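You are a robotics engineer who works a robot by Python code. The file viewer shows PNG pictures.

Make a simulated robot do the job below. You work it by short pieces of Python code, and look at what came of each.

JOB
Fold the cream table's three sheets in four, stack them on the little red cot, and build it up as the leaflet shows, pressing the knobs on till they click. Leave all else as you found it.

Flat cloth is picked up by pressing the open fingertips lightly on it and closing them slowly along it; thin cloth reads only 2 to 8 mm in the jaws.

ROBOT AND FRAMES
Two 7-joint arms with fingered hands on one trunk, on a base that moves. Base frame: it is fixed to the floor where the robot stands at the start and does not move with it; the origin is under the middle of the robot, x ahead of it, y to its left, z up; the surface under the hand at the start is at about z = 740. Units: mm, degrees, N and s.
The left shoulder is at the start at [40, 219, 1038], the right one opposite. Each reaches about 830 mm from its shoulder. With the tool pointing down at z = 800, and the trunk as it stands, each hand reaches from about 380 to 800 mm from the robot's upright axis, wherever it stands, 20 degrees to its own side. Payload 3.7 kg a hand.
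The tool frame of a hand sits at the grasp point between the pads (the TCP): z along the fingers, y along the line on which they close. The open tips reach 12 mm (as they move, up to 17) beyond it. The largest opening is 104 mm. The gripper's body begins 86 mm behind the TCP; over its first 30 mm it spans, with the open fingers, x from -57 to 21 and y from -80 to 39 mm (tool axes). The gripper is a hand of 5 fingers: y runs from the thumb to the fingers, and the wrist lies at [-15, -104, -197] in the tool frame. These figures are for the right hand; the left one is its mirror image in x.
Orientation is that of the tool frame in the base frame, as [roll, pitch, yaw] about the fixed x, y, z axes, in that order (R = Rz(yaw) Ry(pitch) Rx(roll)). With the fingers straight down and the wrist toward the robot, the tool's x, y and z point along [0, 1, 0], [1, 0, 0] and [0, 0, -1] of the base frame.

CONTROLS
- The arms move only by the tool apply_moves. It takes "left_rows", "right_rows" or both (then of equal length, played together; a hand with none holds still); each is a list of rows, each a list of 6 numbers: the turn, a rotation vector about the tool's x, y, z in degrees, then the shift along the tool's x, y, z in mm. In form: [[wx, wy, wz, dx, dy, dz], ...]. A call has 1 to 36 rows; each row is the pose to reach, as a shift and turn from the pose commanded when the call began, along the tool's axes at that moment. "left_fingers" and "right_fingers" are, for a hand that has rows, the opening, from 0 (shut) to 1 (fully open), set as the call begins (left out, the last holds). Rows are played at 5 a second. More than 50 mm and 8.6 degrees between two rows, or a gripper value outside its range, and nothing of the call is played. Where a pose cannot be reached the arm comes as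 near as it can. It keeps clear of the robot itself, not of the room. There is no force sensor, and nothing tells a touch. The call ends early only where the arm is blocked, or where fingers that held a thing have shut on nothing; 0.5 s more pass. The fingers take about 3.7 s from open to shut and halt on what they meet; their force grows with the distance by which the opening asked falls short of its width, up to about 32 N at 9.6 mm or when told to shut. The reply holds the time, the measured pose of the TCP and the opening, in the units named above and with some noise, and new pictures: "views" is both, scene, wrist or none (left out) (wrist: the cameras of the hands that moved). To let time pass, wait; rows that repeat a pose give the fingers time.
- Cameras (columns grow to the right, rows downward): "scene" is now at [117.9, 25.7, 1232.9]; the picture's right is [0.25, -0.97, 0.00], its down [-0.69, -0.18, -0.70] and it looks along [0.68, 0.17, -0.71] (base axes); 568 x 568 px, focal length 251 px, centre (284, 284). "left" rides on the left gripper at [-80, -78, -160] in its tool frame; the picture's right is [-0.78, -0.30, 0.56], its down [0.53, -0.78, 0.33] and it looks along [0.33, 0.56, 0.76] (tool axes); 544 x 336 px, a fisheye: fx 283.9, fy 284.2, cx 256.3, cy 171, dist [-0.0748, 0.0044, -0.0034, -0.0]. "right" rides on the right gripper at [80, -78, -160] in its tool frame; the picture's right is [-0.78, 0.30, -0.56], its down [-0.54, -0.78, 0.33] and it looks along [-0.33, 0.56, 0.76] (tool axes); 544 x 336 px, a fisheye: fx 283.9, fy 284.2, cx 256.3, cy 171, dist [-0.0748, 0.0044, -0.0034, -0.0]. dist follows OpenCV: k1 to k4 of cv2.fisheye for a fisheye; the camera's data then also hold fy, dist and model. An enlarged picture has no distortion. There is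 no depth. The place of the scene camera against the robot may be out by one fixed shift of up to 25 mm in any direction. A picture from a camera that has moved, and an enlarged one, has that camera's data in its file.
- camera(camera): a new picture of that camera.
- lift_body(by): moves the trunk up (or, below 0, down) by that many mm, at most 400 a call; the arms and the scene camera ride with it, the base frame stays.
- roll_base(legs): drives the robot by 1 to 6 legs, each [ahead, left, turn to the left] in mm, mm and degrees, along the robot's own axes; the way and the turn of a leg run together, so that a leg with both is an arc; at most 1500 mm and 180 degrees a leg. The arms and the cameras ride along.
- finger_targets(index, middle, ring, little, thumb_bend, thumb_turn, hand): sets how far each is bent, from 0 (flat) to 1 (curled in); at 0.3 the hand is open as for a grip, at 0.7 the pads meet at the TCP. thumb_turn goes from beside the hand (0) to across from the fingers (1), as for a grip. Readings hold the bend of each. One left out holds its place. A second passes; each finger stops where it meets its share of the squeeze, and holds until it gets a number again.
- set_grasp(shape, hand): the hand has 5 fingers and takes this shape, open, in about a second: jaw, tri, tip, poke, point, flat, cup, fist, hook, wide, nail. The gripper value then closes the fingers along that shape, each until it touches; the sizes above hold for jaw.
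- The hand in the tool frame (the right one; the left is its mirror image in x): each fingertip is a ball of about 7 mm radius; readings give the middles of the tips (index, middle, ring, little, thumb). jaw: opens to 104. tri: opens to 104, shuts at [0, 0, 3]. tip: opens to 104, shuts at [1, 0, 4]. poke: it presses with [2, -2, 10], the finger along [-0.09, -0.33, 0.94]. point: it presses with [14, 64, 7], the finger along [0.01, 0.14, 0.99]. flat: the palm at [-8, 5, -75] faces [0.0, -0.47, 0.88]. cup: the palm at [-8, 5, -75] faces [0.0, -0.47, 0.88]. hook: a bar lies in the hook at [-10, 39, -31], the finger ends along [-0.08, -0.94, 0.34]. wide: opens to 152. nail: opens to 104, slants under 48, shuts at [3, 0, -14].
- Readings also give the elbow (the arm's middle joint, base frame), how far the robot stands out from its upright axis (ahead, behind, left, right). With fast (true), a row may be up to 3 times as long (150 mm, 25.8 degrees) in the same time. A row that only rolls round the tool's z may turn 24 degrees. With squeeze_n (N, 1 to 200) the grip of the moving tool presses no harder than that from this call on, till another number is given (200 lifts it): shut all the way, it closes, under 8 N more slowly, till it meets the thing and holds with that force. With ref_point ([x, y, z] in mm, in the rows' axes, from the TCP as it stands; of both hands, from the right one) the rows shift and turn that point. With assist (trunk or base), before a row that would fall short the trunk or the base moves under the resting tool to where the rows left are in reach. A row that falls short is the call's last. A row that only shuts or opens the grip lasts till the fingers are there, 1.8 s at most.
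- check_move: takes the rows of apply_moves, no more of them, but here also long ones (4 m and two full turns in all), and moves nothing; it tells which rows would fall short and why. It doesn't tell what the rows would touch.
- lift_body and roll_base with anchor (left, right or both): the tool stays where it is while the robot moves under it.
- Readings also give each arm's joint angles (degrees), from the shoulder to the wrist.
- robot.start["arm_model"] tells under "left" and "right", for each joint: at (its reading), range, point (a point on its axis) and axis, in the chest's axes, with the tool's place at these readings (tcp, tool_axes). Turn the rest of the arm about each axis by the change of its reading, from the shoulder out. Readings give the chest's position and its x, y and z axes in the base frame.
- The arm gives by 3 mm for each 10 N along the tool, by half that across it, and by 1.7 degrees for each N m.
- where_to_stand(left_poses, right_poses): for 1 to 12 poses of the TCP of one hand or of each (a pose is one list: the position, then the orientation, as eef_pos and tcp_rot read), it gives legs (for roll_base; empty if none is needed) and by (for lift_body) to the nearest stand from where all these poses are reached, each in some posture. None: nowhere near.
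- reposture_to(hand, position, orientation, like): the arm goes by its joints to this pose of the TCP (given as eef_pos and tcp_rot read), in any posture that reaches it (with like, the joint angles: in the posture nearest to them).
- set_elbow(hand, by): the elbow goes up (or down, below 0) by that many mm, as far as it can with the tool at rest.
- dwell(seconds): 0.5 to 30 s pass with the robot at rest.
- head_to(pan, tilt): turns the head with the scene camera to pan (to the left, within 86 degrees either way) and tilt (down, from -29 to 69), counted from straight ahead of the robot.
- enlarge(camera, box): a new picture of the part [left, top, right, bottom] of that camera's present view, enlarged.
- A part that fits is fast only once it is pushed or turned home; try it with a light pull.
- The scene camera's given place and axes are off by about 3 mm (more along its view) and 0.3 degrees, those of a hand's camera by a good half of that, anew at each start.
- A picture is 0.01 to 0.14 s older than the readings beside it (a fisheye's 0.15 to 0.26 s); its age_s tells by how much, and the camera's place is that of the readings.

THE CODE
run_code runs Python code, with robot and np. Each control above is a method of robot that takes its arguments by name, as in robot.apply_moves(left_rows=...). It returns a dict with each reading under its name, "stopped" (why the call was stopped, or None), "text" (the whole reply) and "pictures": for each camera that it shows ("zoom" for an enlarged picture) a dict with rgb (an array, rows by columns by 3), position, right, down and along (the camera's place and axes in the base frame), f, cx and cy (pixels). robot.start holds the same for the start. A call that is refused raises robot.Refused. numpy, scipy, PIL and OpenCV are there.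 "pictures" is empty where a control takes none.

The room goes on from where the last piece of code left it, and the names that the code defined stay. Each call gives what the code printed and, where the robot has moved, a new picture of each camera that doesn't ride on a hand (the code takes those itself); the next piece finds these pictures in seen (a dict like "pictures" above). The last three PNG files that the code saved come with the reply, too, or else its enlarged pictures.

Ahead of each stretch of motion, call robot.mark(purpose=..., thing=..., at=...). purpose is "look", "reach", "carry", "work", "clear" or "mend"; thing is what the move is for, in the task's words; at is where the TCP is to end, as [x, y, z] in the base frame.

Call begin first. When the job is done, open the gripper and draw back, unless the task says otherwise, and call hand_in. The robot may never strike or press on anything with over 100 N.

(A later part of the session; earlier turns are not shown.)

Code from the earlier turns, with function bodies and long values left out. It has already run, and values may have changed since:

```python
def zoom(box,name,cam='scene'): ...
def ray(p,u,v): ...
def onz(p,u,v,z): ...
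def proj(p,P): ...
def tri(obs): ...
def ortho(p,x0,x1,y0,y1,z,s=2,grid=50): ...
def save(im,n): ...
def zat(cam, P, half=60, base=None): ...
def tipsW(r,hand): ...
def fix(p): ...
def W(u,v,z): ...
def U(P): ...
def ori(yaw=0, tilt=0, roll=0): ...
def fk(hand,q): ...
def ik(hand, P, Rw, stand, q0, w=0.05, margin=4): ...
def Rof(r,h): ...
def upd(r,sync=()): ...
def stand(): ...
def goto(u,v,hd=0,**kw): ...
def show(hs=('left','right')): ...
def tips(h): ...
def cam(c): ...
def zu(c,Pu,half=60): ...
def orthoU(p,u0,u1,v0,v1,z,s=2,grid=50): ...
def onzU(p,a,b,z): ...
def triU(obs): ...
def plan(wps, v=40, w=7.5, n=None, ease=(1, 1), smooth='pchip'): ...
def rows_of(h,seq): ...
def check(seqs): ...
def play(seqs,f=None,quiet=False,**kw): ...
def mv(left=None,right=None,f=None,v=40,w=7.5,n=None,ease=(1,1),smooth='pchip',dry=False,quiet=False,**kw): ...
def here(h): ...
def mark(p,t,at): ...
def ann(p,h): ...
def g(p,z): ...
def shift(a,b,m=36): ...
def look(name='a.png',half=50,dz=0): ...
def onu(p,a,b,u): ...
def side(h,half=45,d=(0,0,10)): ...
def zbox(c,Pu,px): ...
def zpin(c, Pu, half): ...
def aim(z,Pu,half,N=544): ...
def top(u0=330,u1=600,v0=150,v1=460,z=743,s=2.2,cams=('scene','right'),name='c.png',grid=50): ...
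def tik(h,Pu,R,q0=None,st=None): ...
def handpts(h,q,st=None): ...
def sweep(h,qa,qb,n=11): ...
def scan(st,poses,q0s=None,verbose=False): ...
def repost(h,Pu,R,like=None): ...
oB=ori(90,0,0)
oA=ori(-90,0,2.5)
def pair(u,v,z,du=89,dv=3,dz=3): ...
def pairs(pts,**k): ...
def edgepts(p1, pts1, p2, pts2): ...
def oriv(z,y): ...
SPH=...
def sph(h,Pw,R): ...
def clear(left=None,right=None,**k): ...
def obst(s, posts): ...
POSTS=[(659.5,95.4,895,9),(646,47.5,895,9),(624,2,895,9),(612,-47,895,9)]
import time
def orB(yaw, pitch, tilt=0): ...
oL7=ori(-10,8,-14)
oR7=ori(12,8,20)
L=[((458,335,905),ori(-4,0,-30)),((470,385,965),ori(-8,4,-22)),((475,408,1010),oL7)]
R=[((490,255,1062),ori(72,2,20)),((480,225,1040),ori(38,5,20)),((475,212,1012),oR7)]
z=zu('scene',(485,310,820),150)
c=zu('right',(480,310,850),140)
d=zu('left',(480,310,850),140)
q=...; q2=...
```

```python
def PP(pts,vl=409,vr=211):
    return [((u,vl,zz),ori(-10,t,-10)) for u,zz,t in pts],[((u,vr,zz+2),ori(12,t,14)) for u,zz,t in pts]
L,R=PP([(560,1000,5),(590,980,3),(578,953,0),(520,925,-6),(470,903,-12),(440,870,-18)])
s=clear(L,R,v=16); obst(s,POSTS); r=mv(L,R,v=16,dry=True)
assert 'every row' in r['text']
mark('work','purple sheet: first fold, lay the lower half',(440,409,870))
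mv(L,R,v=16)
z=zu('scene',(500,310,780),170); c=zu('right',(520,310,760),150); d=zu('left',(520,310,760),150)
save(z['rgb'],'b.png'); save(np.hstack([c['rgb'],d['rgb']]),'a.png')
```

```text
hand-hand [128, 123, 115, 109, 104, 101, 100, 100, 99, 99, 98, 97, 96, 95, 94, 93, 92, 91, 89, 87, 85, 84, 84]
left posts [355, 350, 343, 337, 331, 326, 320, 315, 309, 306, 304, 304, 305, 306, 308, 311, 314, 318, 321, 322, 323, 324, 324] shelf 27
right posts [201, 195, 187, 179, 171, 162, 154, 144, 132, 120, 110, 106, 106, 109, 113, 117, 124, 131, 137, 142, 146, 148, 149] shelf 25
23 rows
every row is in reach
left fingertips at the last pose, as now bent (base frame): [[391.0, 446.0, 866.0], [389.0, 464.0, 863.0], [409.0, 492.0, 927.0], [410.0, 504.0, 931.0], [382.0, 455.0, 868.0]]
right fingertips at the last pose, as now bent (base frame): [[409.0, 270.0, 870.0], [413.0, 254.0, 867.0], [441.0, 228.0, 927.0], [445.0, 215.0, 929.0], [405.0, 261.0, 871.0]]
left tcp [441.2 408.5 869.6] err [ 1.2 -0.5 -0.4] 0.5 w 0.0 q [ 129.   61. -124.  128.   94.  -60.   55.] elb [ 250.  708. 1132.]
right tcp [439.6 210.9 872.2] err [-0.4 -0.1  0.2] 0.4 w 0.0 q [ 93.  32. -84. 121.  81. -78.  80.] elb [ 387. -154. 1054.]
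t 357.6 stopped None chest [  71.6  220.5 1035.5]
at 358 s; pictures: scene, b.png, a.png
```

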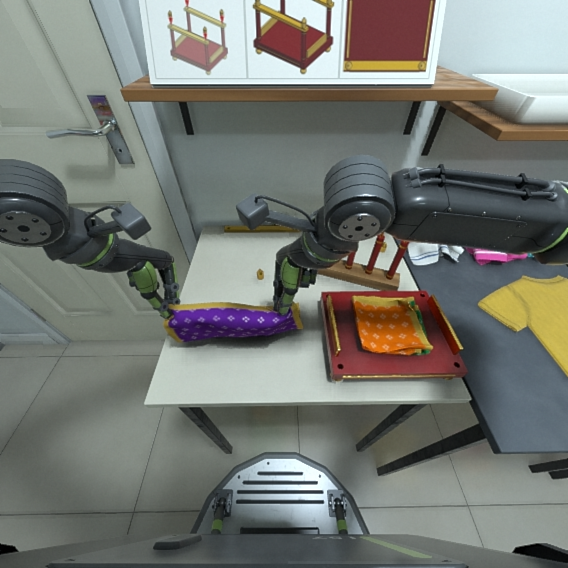

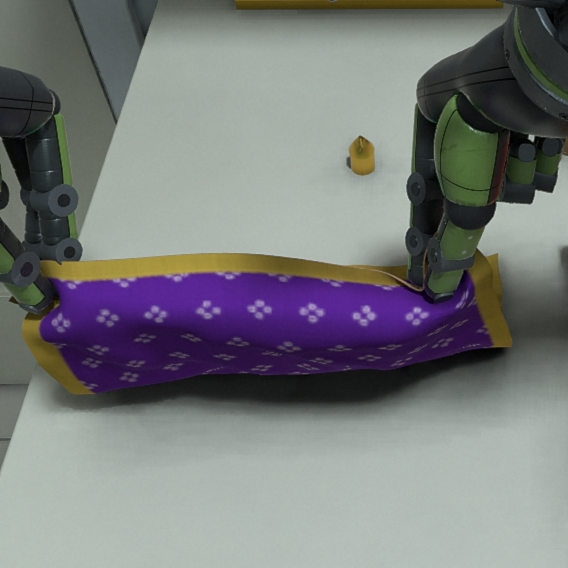

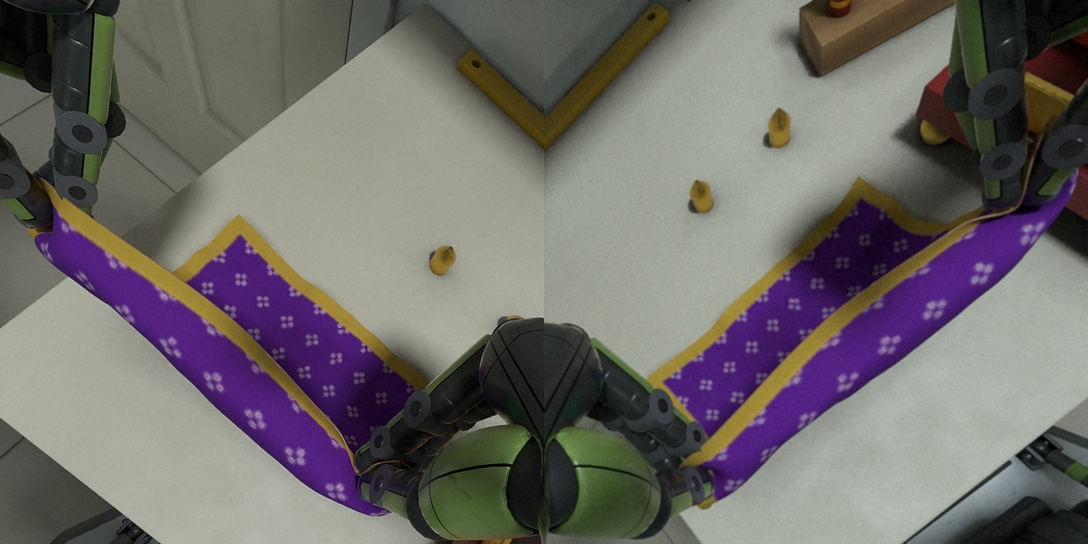

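```python
print('left corner',onzU(c,239,214,743),onzU(d,648-544,380,743),triU([(c,239,214),(d,648-544,380)]))
print('right corner',onzU(d,860-544,177,743),onzU(z,498,254,743),triU([(z,498,254),(d,860-544,177)]))
save(np.hstack([orthoU(p,420,620,150,460,743,s=2,grid=25) for p in (c,d)]),'a.png')
a=zu('right',here('left'),35); b=zu('left',here('right'),35); a2=zu('left',here('left'),35); b2=zu('right',here('right'),35)
save(np.vstack([np.hstack([a['rgb'],b['rgb']]),np.hstack([a2['rgb'],b2['rgb']])]),'b.png')
```

```text
left corner [539.33969187 418.68762549 743.        ] [543.62746053 412.93584381 743.        ] (array([534.7, 410.2, 759.1]), [1.8, 1.8])
right corner [552.86901128 172.23754903 743.        ] [551.87228885 176.29329353 743.        ] (array([549.5, 176.1, 747.9]), [1.2, 1.2])
at 358 s; pictures: a.png, b.png
```

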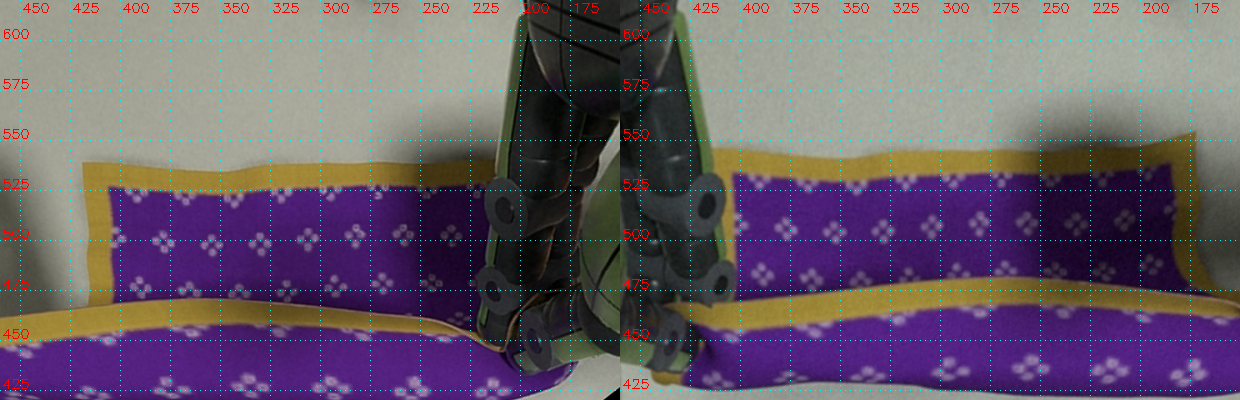

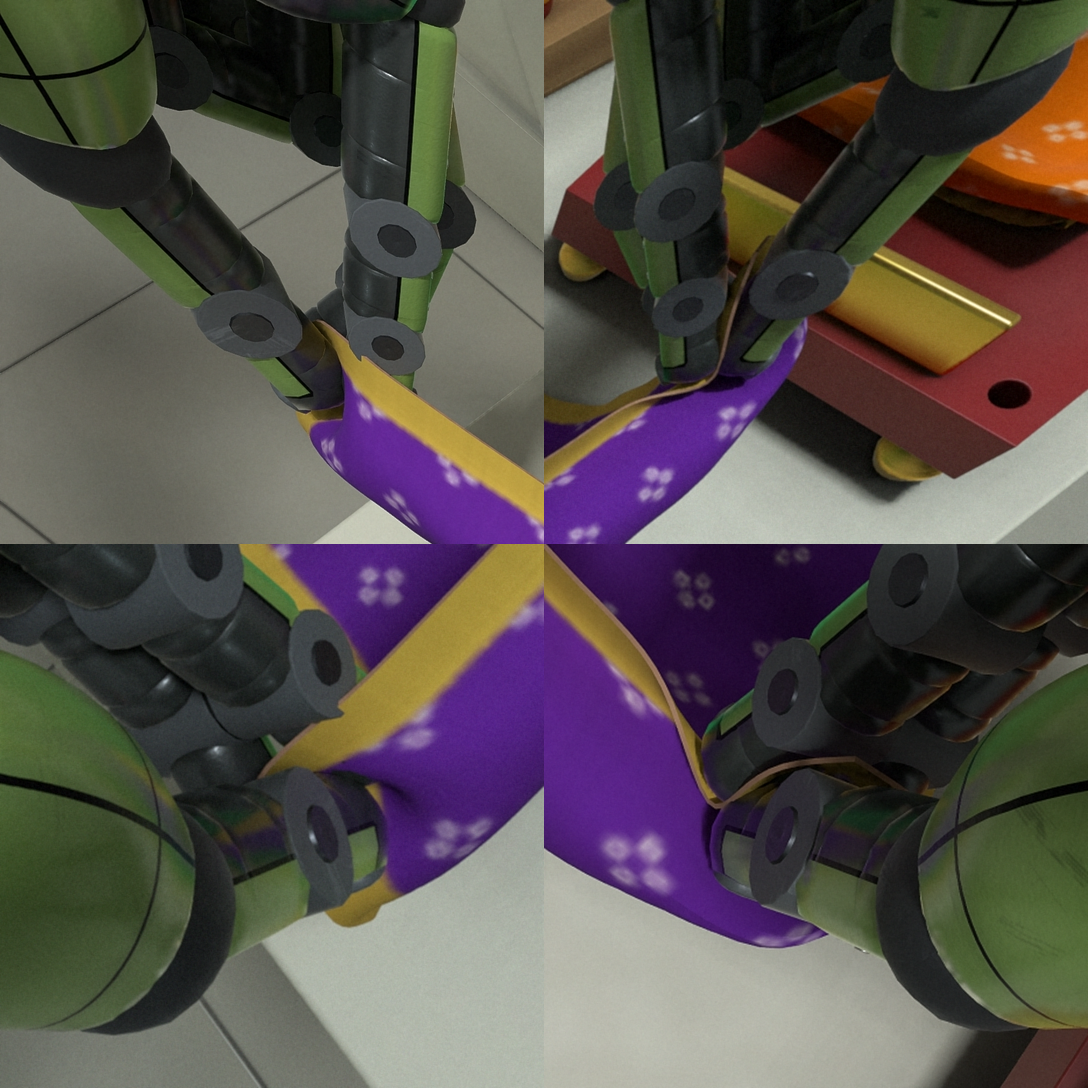

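```python
L,R=PP([(432,850,-20),(452,822,-24),(495,783,-27),(521,763,-28)],402,204)
L[0]=((432,406,850),L[0][1]); R[0]=((432,208,852),R[0][1])
s=clear(L,R,v=14); obst(s,POSTS); obst(s,[(630,188,770,9),(635,273,770,9)]); r=mv(L,R,v=14,dry=True)
A=np.array([U(p) for p in sph('right',*s['right'][-1])]); print(np.c_[A,SPH[:,3]].round())
assert 'every row' in r['text']
mark('work','purple sheet: first fold',(521,402,763))
mv(L,R,v=14)
z=zu('scene',(490,300,750),160); save(z['rgb'],'b.png')
ps=top(390,590,150,450,746,s=2.0,cams=('left','right'),name='a.png',grid=25)
```

```text
hand-hand [83, 83, 81, 79, 78, 76, 75, 75, 74, 73, 73, 72, 72, 72]
left posts [324, 324, 322, 316, 310, 305, 300, 296, 293, 289, 283, 276, 272, 271] shelf 118
right posts [151, 153, 150, 141, 130, 121, 112, 103, 94, 85, 77, 70, 66, 64] shelf 115
left posts [208, 205, 199, 187, 176, 165, 155, 146, 137, 128, 120, 114, 111, 109] shelf 118
right posts [158, 155, 146, 133, 118, 105, 91, 78, 64, 51, 38, 26, 20, 17] shelf 115
14 rows
every row is in reach
left fingertips at the last pose, as now bent (base frame): [[472.0, 448.0, 759.0], [470.0, 466.0, 756.0], [501.0, 492.0, 816.0], [504.0, 505.0, 820.0], [464.0, 458.0, 762.0]]
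right fingertips at the last pose, as now bent (base frame): [[491.0, 272.0, 763.0], [494.0, 256.0, 759.0], [532.0, 234.0, 816.0], [537.0, 222.0, 819.0], [487.0, 263.0, 765.0]]
[[521. 204. 765.  14.]
 [546. 205. 768.  16.]
 [512. 196. 787.  14.]
 [571. 207. 783.  20.]
 [510. 187. 822.  18.]
 [588. 179. 795.  24.]
 [586. 207. 809.  22.]
 [513. 179. 854.  22.]
 [589. 165. 831.  26.]
 [581. 198. 840.  24.]
 [569. 152. 864.  26.]
 [562. 185. 873.  24.]
 [525. 175. 881.  24.]
 [553. 158. 904.  40.]
 [543. 147. 945.  42.]
 [536. 137. 978.  48.]
 [520. 232. 968.  28.]
 [525. 191. 983.  18.]]
left tcp [521.9 400.2 762.7] err [ 0.9 -1.8 -0.3] 0.1 w 0.0 q [ 106.   45. -122.  100.  100.  -54.   41.] elb [ 342.  650. 1090.]
right tcp [520.8 204.5 764.4] err [-0.2  0.5 -0.6] 0.4 w 0.0 q [ 82.  26. -90.  93.  83. -70.  56.] elb [ 399. -124.  997.]
t 361.0 stopped None chest [  72.7  220.4 1035.5]
at 361 s; pictures: scene, b.png, a.png
```

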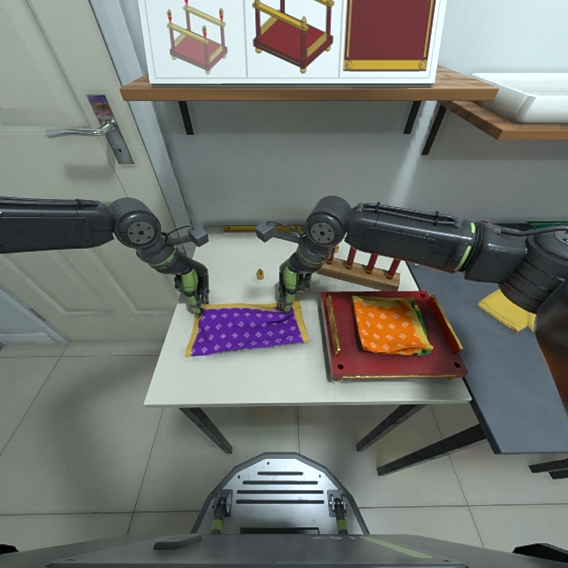

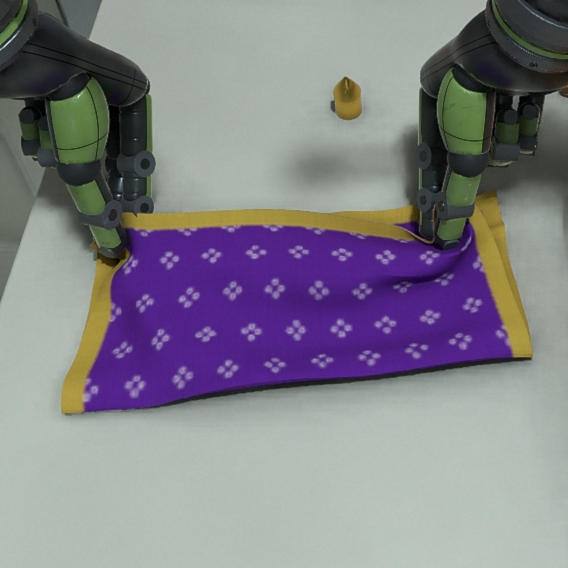

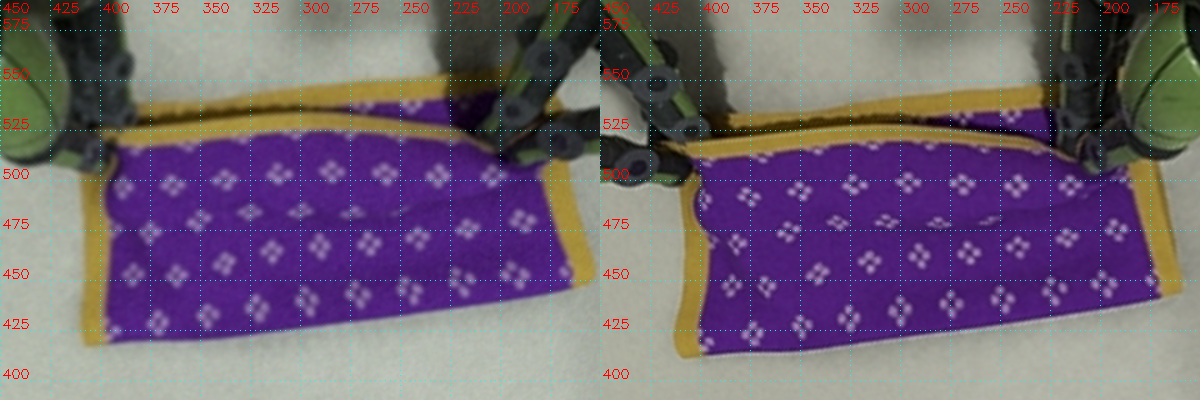

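```python
oLe=ori(-10,-28,-10); oRe=ori(12,-16,12)
L=[((519,402,761),oLe)]; R=[((537,205,764),oRe)]
s=clear(L,R); obst(s,[(630,188,770,9),(635,273,770,9)])
mark('work','purple sheet: first fold',(537,205,764))
mv(L,R,v=10,quiet=True)
mark('clear','purple sheet',(545,205,800))
mv(L,R,f=14,n=3,quiet=True,squeeze_n=200)
mv([((524,403,772),oLe),((528,403,800),ori(-14,-20,-8))],[((542,205,776),oRe),((545,207,803),ori(16,-10,10))],v=16)
z=zu('scene',(490,300,750),160); save(z['rgb'],'b.png')
ps=top(390,590,150,450,746,s=2.0,cams=('left','right'),name='a.png',grid=25)
```

```text
hand-hand [72, 72, 73, 73]
left posts [109, 109, 110, 110] shelf 118
right posts [17, 18, 19, 19] shelf 119
left tcp [528.7 403.2 799. ] err [ 0.7  0.2 -1. ] 0.4 w 14.3 q [ 112.   48. -122.  107.   94.  -53.   42.] elb [ 322.  664. 1108.]
right tcp [545.8 207.2 802.2] err [ 0.8  0.2 -0.8] 0.2 w 15.0 q [ 86.  30. -90. 104.  67. -67.  65.] elb [ 395. -139. 1016.]
t 366.2 stopped None chest [  72.5  220.4 1035.5]
at 366 s; pictures: scene, b.png, a.png
```

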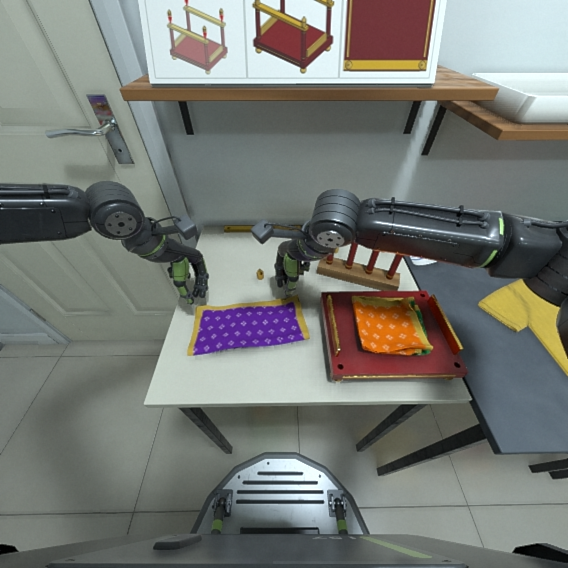

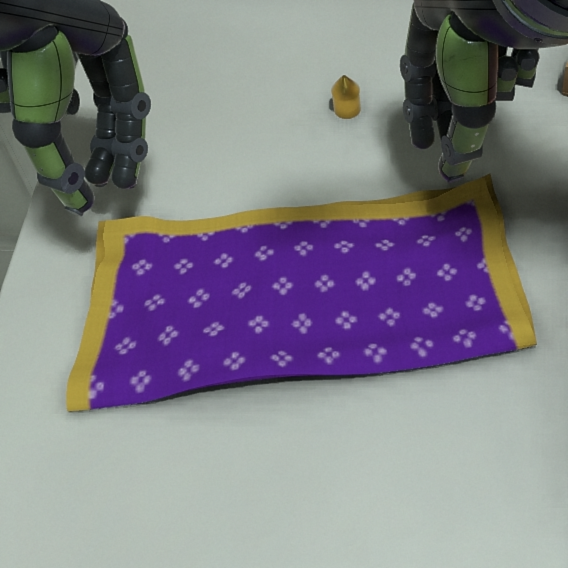

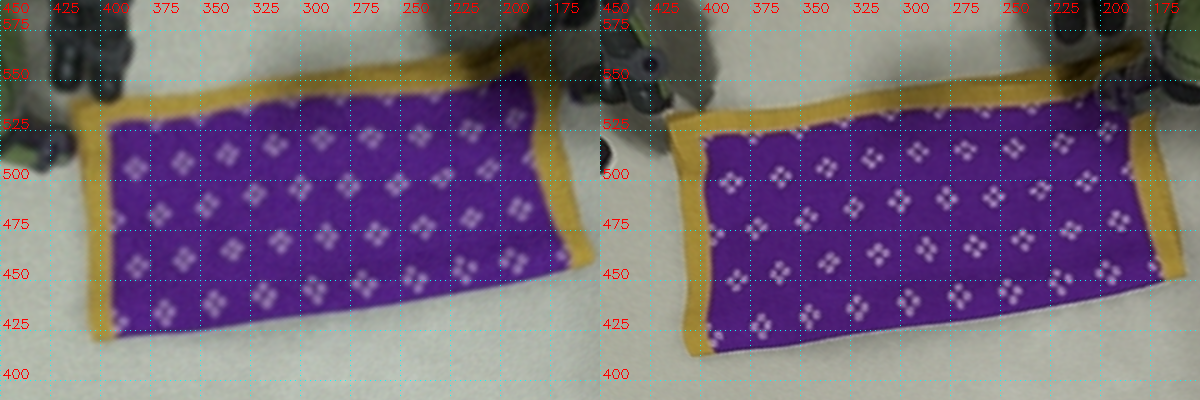

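```python
oA8=ori(-82,0,2.5); oB8=ori(98)
L=[((505,385,808),ori(-26,-14,-5)),((462,335,805),ori(-60,-4,0)),((444,282,783),oA8)]
R=[((543,220,812),ori(34,-6,6)),((535,255,808),ori(72,0,2)),((528,294,786),oB8)]
s=clear(L,R); obst(s,POSTS); r=mv(L,R,dry=True)
q=None
for P,R_ in L: q=tik('left',P,R_,q)
```

```text
hand-hand [70, 65, 63, 67, 63, 47, 34, 20, 5, -1, -3, 0, 7, 8]
left posts [277, 272, 265, 258, 253, 248, 245, 242, 234, 227, 219, 213, 209, 208] shelf 120
right posts [68, 74, 83, 93, 101, 106, 112, 116, 119, 119, 114, 110, 110, 110] shelf 96
14 rows
every row is in reach
left fingertips at the last pose, as now bent (base frame): [[404.0, 315.0, 778.0], [422.0, 320.0, 779.0], [429.0, 344.0, 839.0], [439.0, 348.0, 846.0], [406.0, 346.0, 779.0]]
right fingertips at the last pose, as now bent (base frame): [[479.0, 364.0, 782.0], [496.0, 368.0, 782.0], [517.0, 352.0, 841.0], [528.0, 354.0, 848.0], [495.0, 338.0, 783.0]]
left [505 385 808] [ 113.   50. -122.  115.   87.  -50.   41.] 0.0 0.0 elbow [ 315.  670. 1113.]
left [462 335 805] [ 111.   51. -121.  125.   85.  -39.   15.] 0.0 0.0 elbow [ 314.  674. 1103.]
left [444 282 783] [ 103.   45. -117.  122.   92.  -33.  -10.] 0.0 0.0 elbow [ 347.  647. 1081.]
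at 366 s; pictures: scene
```

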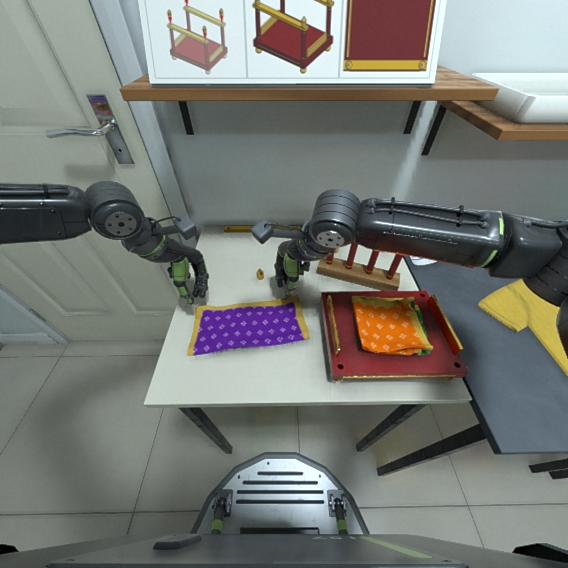

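```python
L=[((490,390,808),ori(-32,-12,-4)),((444,335,803),ori(-70,-2,2)),((444,282,783),oA8)]
R=[((546,220,812),ori(38,-6,6)),((540,255,808),ori(80,0,2)),((528,294,786),oB8)]
s=clear(L,R); r=mv(L,R,dry=True)
assert 'every row' in r['text']
mark('reach','purple sheet: middle of the strip',(444,282,783))
mv(L,R,f=46)
ps=top(400,590,140,440,746,s=2.0,cams=('left','right'),name='a.png',grid=25)
z=zu('scene',(490,290,750),150); save(z['rgb'],'b.png')
```

```text
hand-hand [71, 72, 76, 87, 82, 72, 64, 50, 36, 25, 17, 7, 9, 8]
14 rows
every row is in reach
left fingertips at the last pose, as now bent (base frame): [[404.0, 315.0, 778.0], [422.0, 320.0, 779.0], [429.0, 344.0, 839.0], [439.0, 348.0, 846.0], [406.0, 346.0, 779.0]]
right fingertips at the last pose, as now bent (base frame): [[479.0, 364.0, 782.0], [496.0, 368.0, 782.0], [517.0, 352.0, 841.0], [528.0, 354.0, 848.0], [495.0, 338.0, 783.0]]
left tcp [444.1 281.6 782.6] err [ 0.1 -0.4 -0.4] 0.3 w 44.6 q [ 104.   44. -118.  122.   92.  -32.  -10.] elb [ 346.  646. 1085.]
right tcp [528.  294.3 785.8] err [ 0.   0.3 -0.2] 0.1 w 45.3 q [ 79.  16. -83.  82. 100. -61. -38.] elb [415. -66. 978.]
t 369.3 stopped None chest [  72.5  220.6 1035.8]
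at 369 s; pictures: scene, a.png, b.png
```

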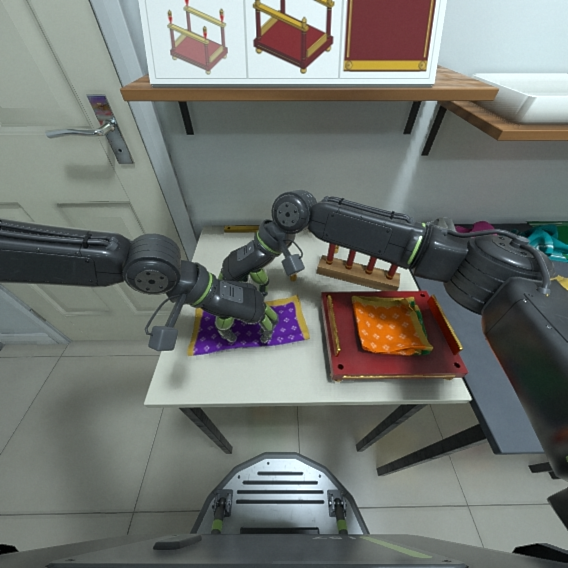

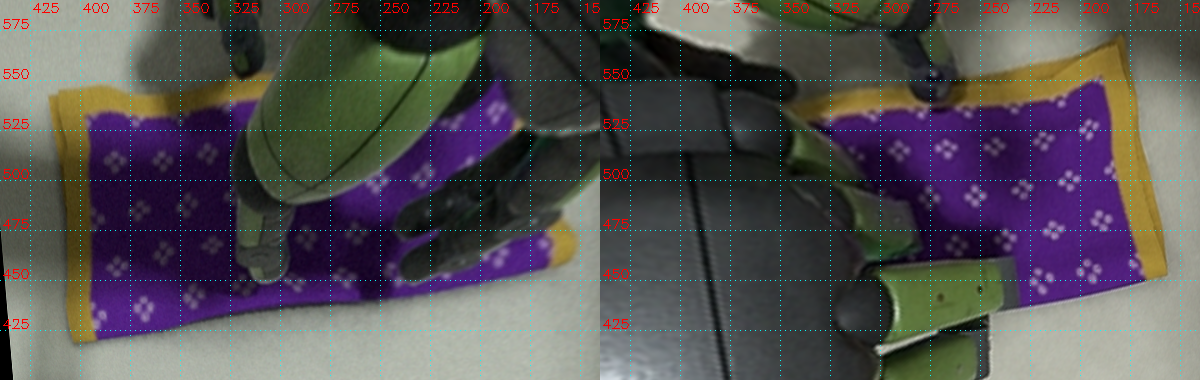

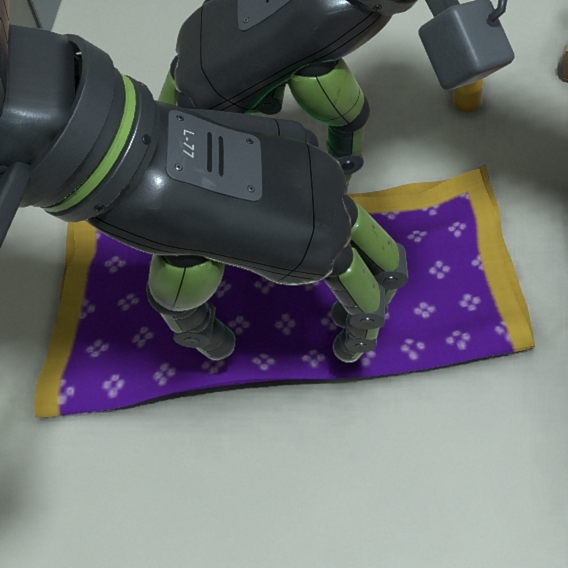

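```python
mark('reach','purple sheet: middle of the strip',(446,286,750))
mv([((446,286,762),oA8),((446,286,749.5),oA8)],[((531,296,765),oB8),((531,296,752.5),oB8)],v=14)
mark('work','purple sheet: pinch the fold line',(446,286,750))
mv([((446,286,749.5),oA8)],[((531,296,752.5),oB8)],f=0,n=9,squeeze_n=9)
look('a.png',60)
z=zu('scene',(490,290,750),150); save(z['rgb'],'b.png')
q=None
for P,R_ in [((446,286,890),oA8),((425,170,965),oA),((412,70,950),oA),((412,-40,825),oA)]: q=tik('left',P,R_,q)
```

```text
left tcp [446.4 284.8 753. ] err [ 0.4 -1.2  3.5] 0.5 w 45.1 q [ 100.   43. -120.  120.   89.  -29.  -10.] elb [ 351.  644. 1071.]
right tcp [531.3 296.3 754.5] err [0.3 0.3 2. ] 0.2 w 45.5 q [ 76.  15. -85.  79. 100. -58. -41.] elb [413. -61. 964.]
t 370.8 stopped None chest [  71.2  220.5 1036.6]
left tcp [446.6 285.1 752.8] err [ 0.6 -0.9  3.3] 0.4 w 0.0 q [ 101.   43. -121.  120.   88.  -29.  -10.] elb [ 352.  643. 1072.]
right tcp [531.3 296.3 755.6] err [0.3 0.3 3.1] 0.3 w 0.0 q [ 76.  15. -85.  79. 100. -58. -41.] elb [414. -61. 965.]
t 374.9 stopped None chest [  70.9  220.4 1036.5]
left [446 286 890] [ 113.   47. -107.  121.  110.  -46.  -15.] 0.0 0.0 elbow [ 323.  658. 1123.]
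left [425 170 965] [118.  27. -98. 110. 120. -49. -11.] 0.0 0.0 elbow [ 369.  561. 1173.]
left [412  70 950] [118.   8. -99. 101. 116. -44.  -3.] 0.0 0.0 elbow [ 390.  464. 1186.]
left [412 -40 825] [ 107.  -14. -110.   83.  107.  -32.    2.] 0.0 0.0 elbow [ 401.  341. 1119.]
at 375 s; pictures: scene, a.png, b.png
```

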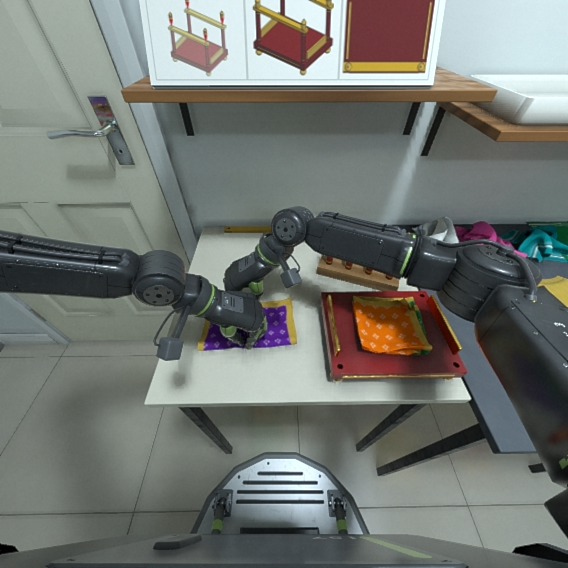

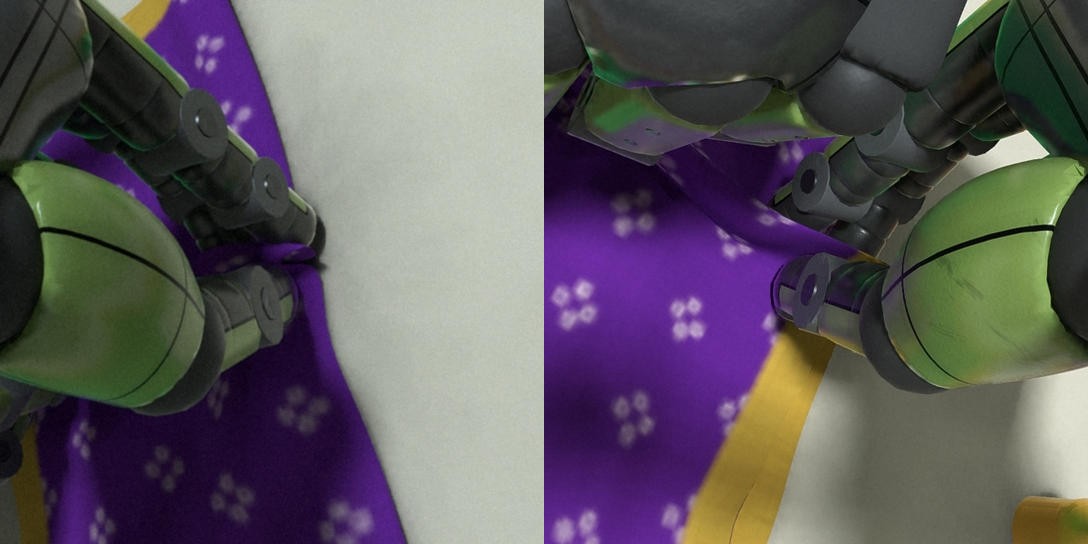

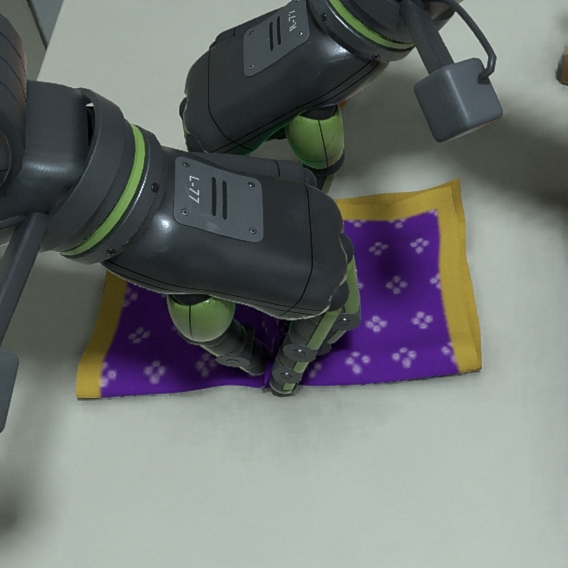

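```python
mark('work','purple sheet: second fold',(446,286,890))
L=[((446,286,780),oA8),((445,284,885),ori(-83,0,2.5)),((435,235,945),ori(-86,0,2.5)),((418,140,958),ori(-89,0,2.5)),((411,72,952),oA)]
R=[((531,296,783),oB8),((530,293.5,888),ori(97)),((520,241,948),ori(94)),((503,144,961),ori(91)),((496,75,955),oB)]
s=clear(L,R,v=24); obst(s,POSTS); r=mv(L,R,v=24,dry=True)
assert 'every row' in r['text']
mv(L[:2],R[:2],v=22,ease=(1,0),quiet=True)
mark('carry','purple sheet: onto the stack',(411,72,952))
mv(L[2:],R[2:],v=24,ease=(0,1))
z=zu('scene',(455,50,850),150); save(z['rgb'],'b.png')
look('a.png',100,-70)
```

```text
hand-hand [9, 9, 9, 9, 9, 9, 9, 9, 9, 9, 8, 8, 8, 8, 8, 8, 8, 8, 8]
left posts [209, 209, 209, 209, 209, 211, 215, 217, 217, 217, 215, 213, 213, 213, 206, 199, 194, 192, 191] shelf 169
right posts [96, 103, 116, 130, 147, 164, 171, 175, 176, 173, 169, 164, 159, 156, 152, 150, 141, 136, 135] shelf 54
19 rows
every row is in reach
left fingertips at the last pose, as now bent (base frame): [[392.0, 119.0, 948.0], [410.0, 117.0, 948.0], [422.0, 126.0, 1019.0], [433.0, 128.0, 1024.0], [403.0, 132.0, 949.0]]
right fingertips at the last pose, as now bent (base frame): [[474.0, 132.0, 951.0], [493.0, 137.0, 950.0], [509.0, 130.0, 1020.0], [522.0, 130.0, 1025.0], [486.0, 119.0, 951.0]]
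left tcp [411.6  72.9 952.1] err [0.6 0.9 0.1] 0.3 w 0.0 q [ 120.    9. -100.  102.  118.  -43.   -2.] elb [ 386.  468. 1193.]
right tcp [496.1  75.5 955. ] err [0.1 0.5 0. ] 0.3 w 0.0 q [ 92.  50. -70. 102. 117. -80. -35.] elb [ 326. -233. 1049.]
t 380.5 stopped None chest [  72.2  218.5 1035.8]
at 381 s; pictures: scene, b.png, a.png
```

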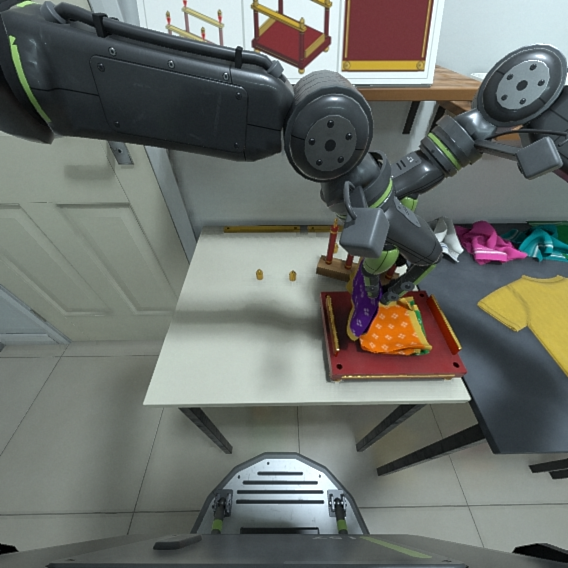

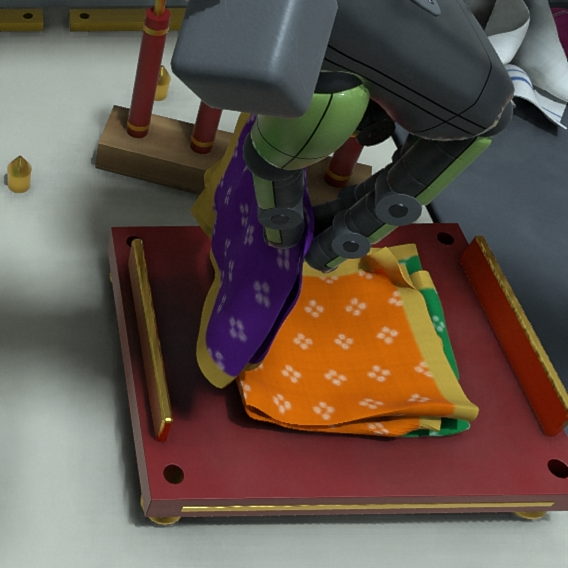

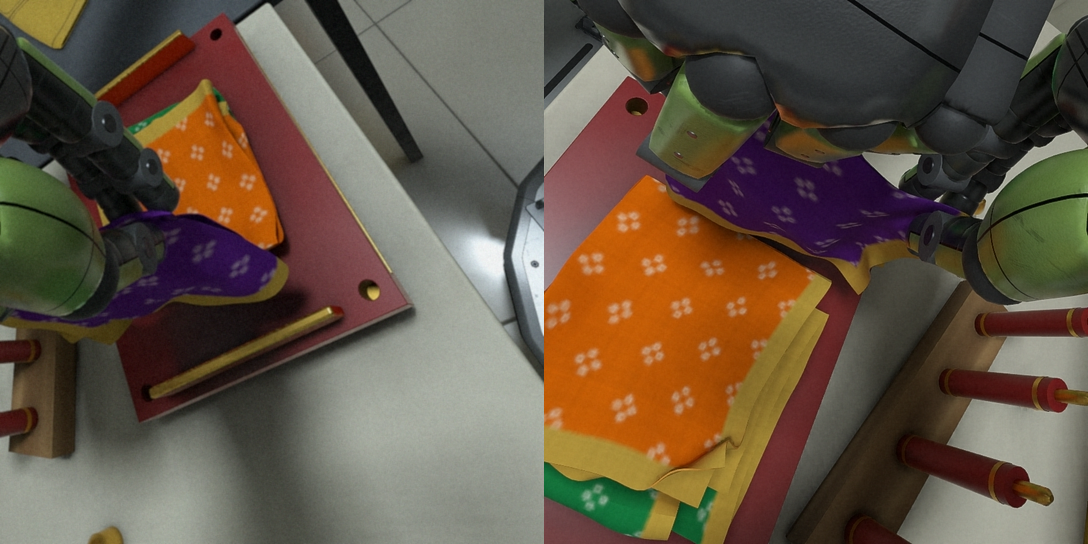

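```python
zl=zu('left',here('left')+[0,0,-70],100); zr=zu('right',here('right')+[0,0,-70],100)
print('near low',triU([(z,218,387),(zl,286,280)]))
print('far low',triU([(z,193,212),(zl,115,344)]))
print('orange NL',triU([(z,250,416),(zl,280,245)]),'NR',triU([(z,478,410),(zl,207,80)]))
print('orange FL',onzU(zr,830-544,282,808),'curl',triU([(z,392,248),(zr,726-544,440)]))
```

```text
near low (array([410. ,  91.1, 819.5]), [2.8, 2.8])
far low (array([529.3,  84. , 824.9]), [1.1, 1.1])
orange NL (array([417.8,  61. , 770.9]), [2.6, 2.6]) NR (array([402.5, -54.3, 805.7]), [0.3, 0.3])
orange FL [517.03655828  65.07216899 808.        ] curl (array([490.5, -22. , 838.6]), [2.5, 2.5])
at 385 s; pictures: 1138_zoom.png, 1140_zoom.png
```

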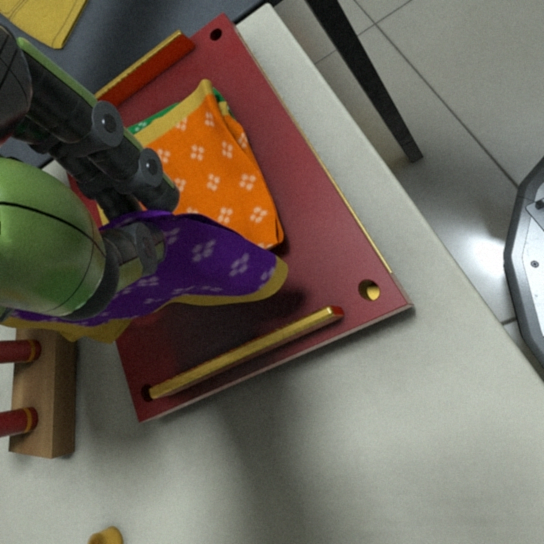

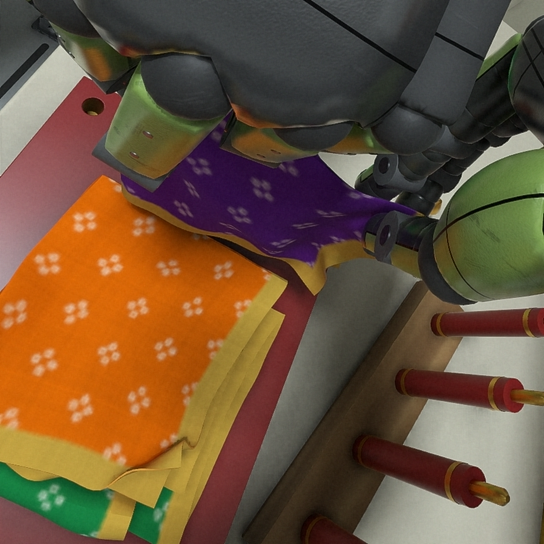

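```python
mark('carry','purple sheet: lay on the orange one',(410,-47,823))
L,R=pairs([(410,54,940),(410,40,915),(410,-9,852),(410,-27,832),(410,-47,823)],du=85,dv=3,dz=3)
r=mv(L,R,v=15,dry=True); assert 'every row' in r['text']
mv(L,R,v=15)
z=zu('scene',(455,0,800),130); save(z['rgb'],'b.png')
save(np.hstack([zu('left',(455,0,800),110)['rgb'],zu('right',(455,0,800),110)['rgb']]),'a.png')
```

```text
15 rows
every row is in reach
left fingertips at the last pose, as now bent (base frame): [[404.0, -1.0, 819.0], [423.0, -2.0, 818.0], [435.0, 7.0, 890.0], [446.0, 9.0, 895.0], [415.0, 13.0, 820.0]]
right fingertips at the last pose, as now bent (base frame): [[487.0, 14.0, 822.0], [505.0, 19.0, 821.0], [522.0, 12.0, 891.0], [534.0, 11.0, 896.0], [498.0, 2.0, 822.0]]
left tcp [410.2 -47.  822.5] err [ 0.2  0.  -0.5] 0.3 w 0.0 q [ 91. -12. -93.  82.  86. -50.   5.] elb [ 417.  353. 1039.]
right tcp [495.7 -43.9 825.8] err [ 0.7  0.1 -0.2] 0.2 w 0.0 q [ 76.  67. -74. 100. 117. -74. -61.] elb [ 250. -284. 1008.]
t 389.0 stopped None chest [  71.9  216.9 1036.8]
at 389 s; pictures: scene, b.png, a.png
```

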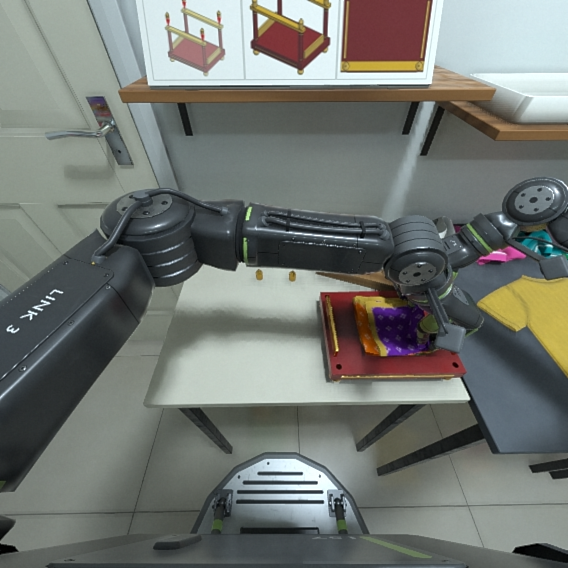

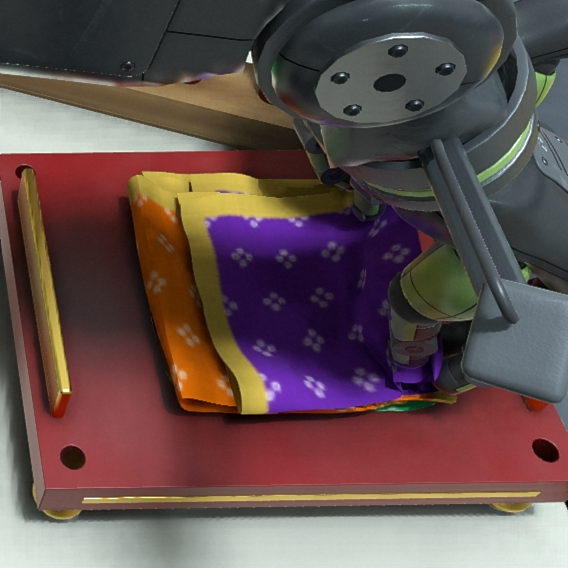

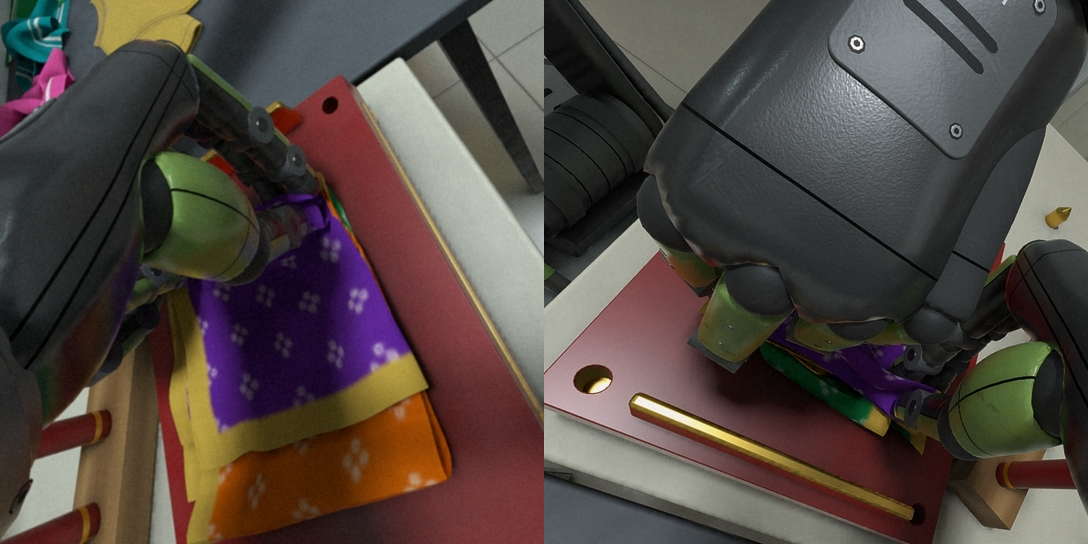

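```python
mark('clear','purple sheet',(410,-40,890))
L,R=pairs([(410,-46,823)],du=85,dv=3,dz=3)
mv(L,R,f=20,n=4,quiet=True,squeeze_n=200)
L,R=pairs([(410,-45,842),(410,-35,890)],du=85,dv=3,dz=3)
mv(L,R,v=22)
z=zu('scene',(455,0,800),130); save(z['rgb'],'b.png')
save(np.hstack([zu('left',(455,0,800),110)['rgb'],zu('right',(455,0,800),110)['rgb']]),'a.png')
```

```text
left tcp [410.1 -35.3 890. ] err [ 0.1 -0.3  0. ] 0.3 w 20.7 q [ 96. -10. -86.  84.  90. -56.   5.] elb [ 418.  365. 1071.]
right tcp [494.7 -31.9 892.9] err [-0.3  0.1 -0.1] 0.3 w 20.2 q [ 82.  65. -70. 100. 119. -82. -54.] elb [ 262. -278. 1024.]
t 392.1 stopped None chest [  71.9  217.  1036.9]
at 392 s; pictures: scene, b.png, a.png
```

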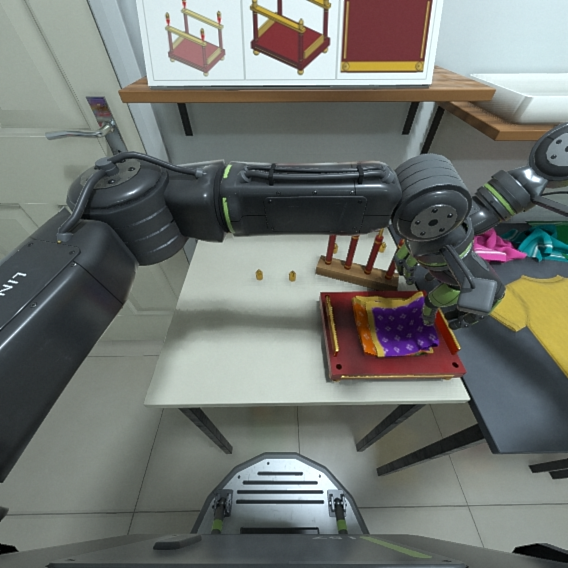

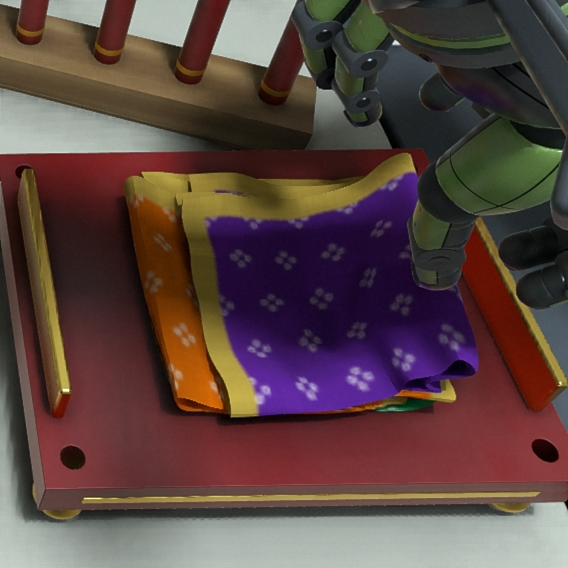

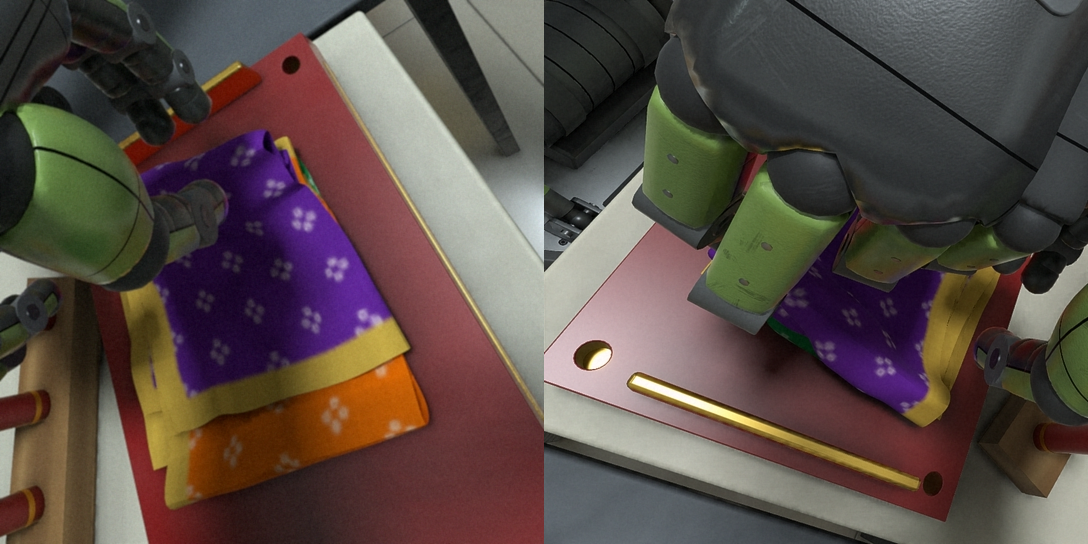

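```python
zl=zu('left',(455,0,800),110); zr=zu('right',(455,0,800),110)
a=zu('scene',(410,-50,815),40); b=zu('left',(410,-50,815),40); c=zu('scene',(515,-50,815),40); d=zu('right',(515,-50,815),40)
save(np.hstack([a['rgb'][:544,:544],b['rgb']]),'a.png'); save(np.hstack([c['rgb'][:544,:544],d['rgb']]),'b.png')
```

```text
at 392 s; pictures: a.png, b.png
```

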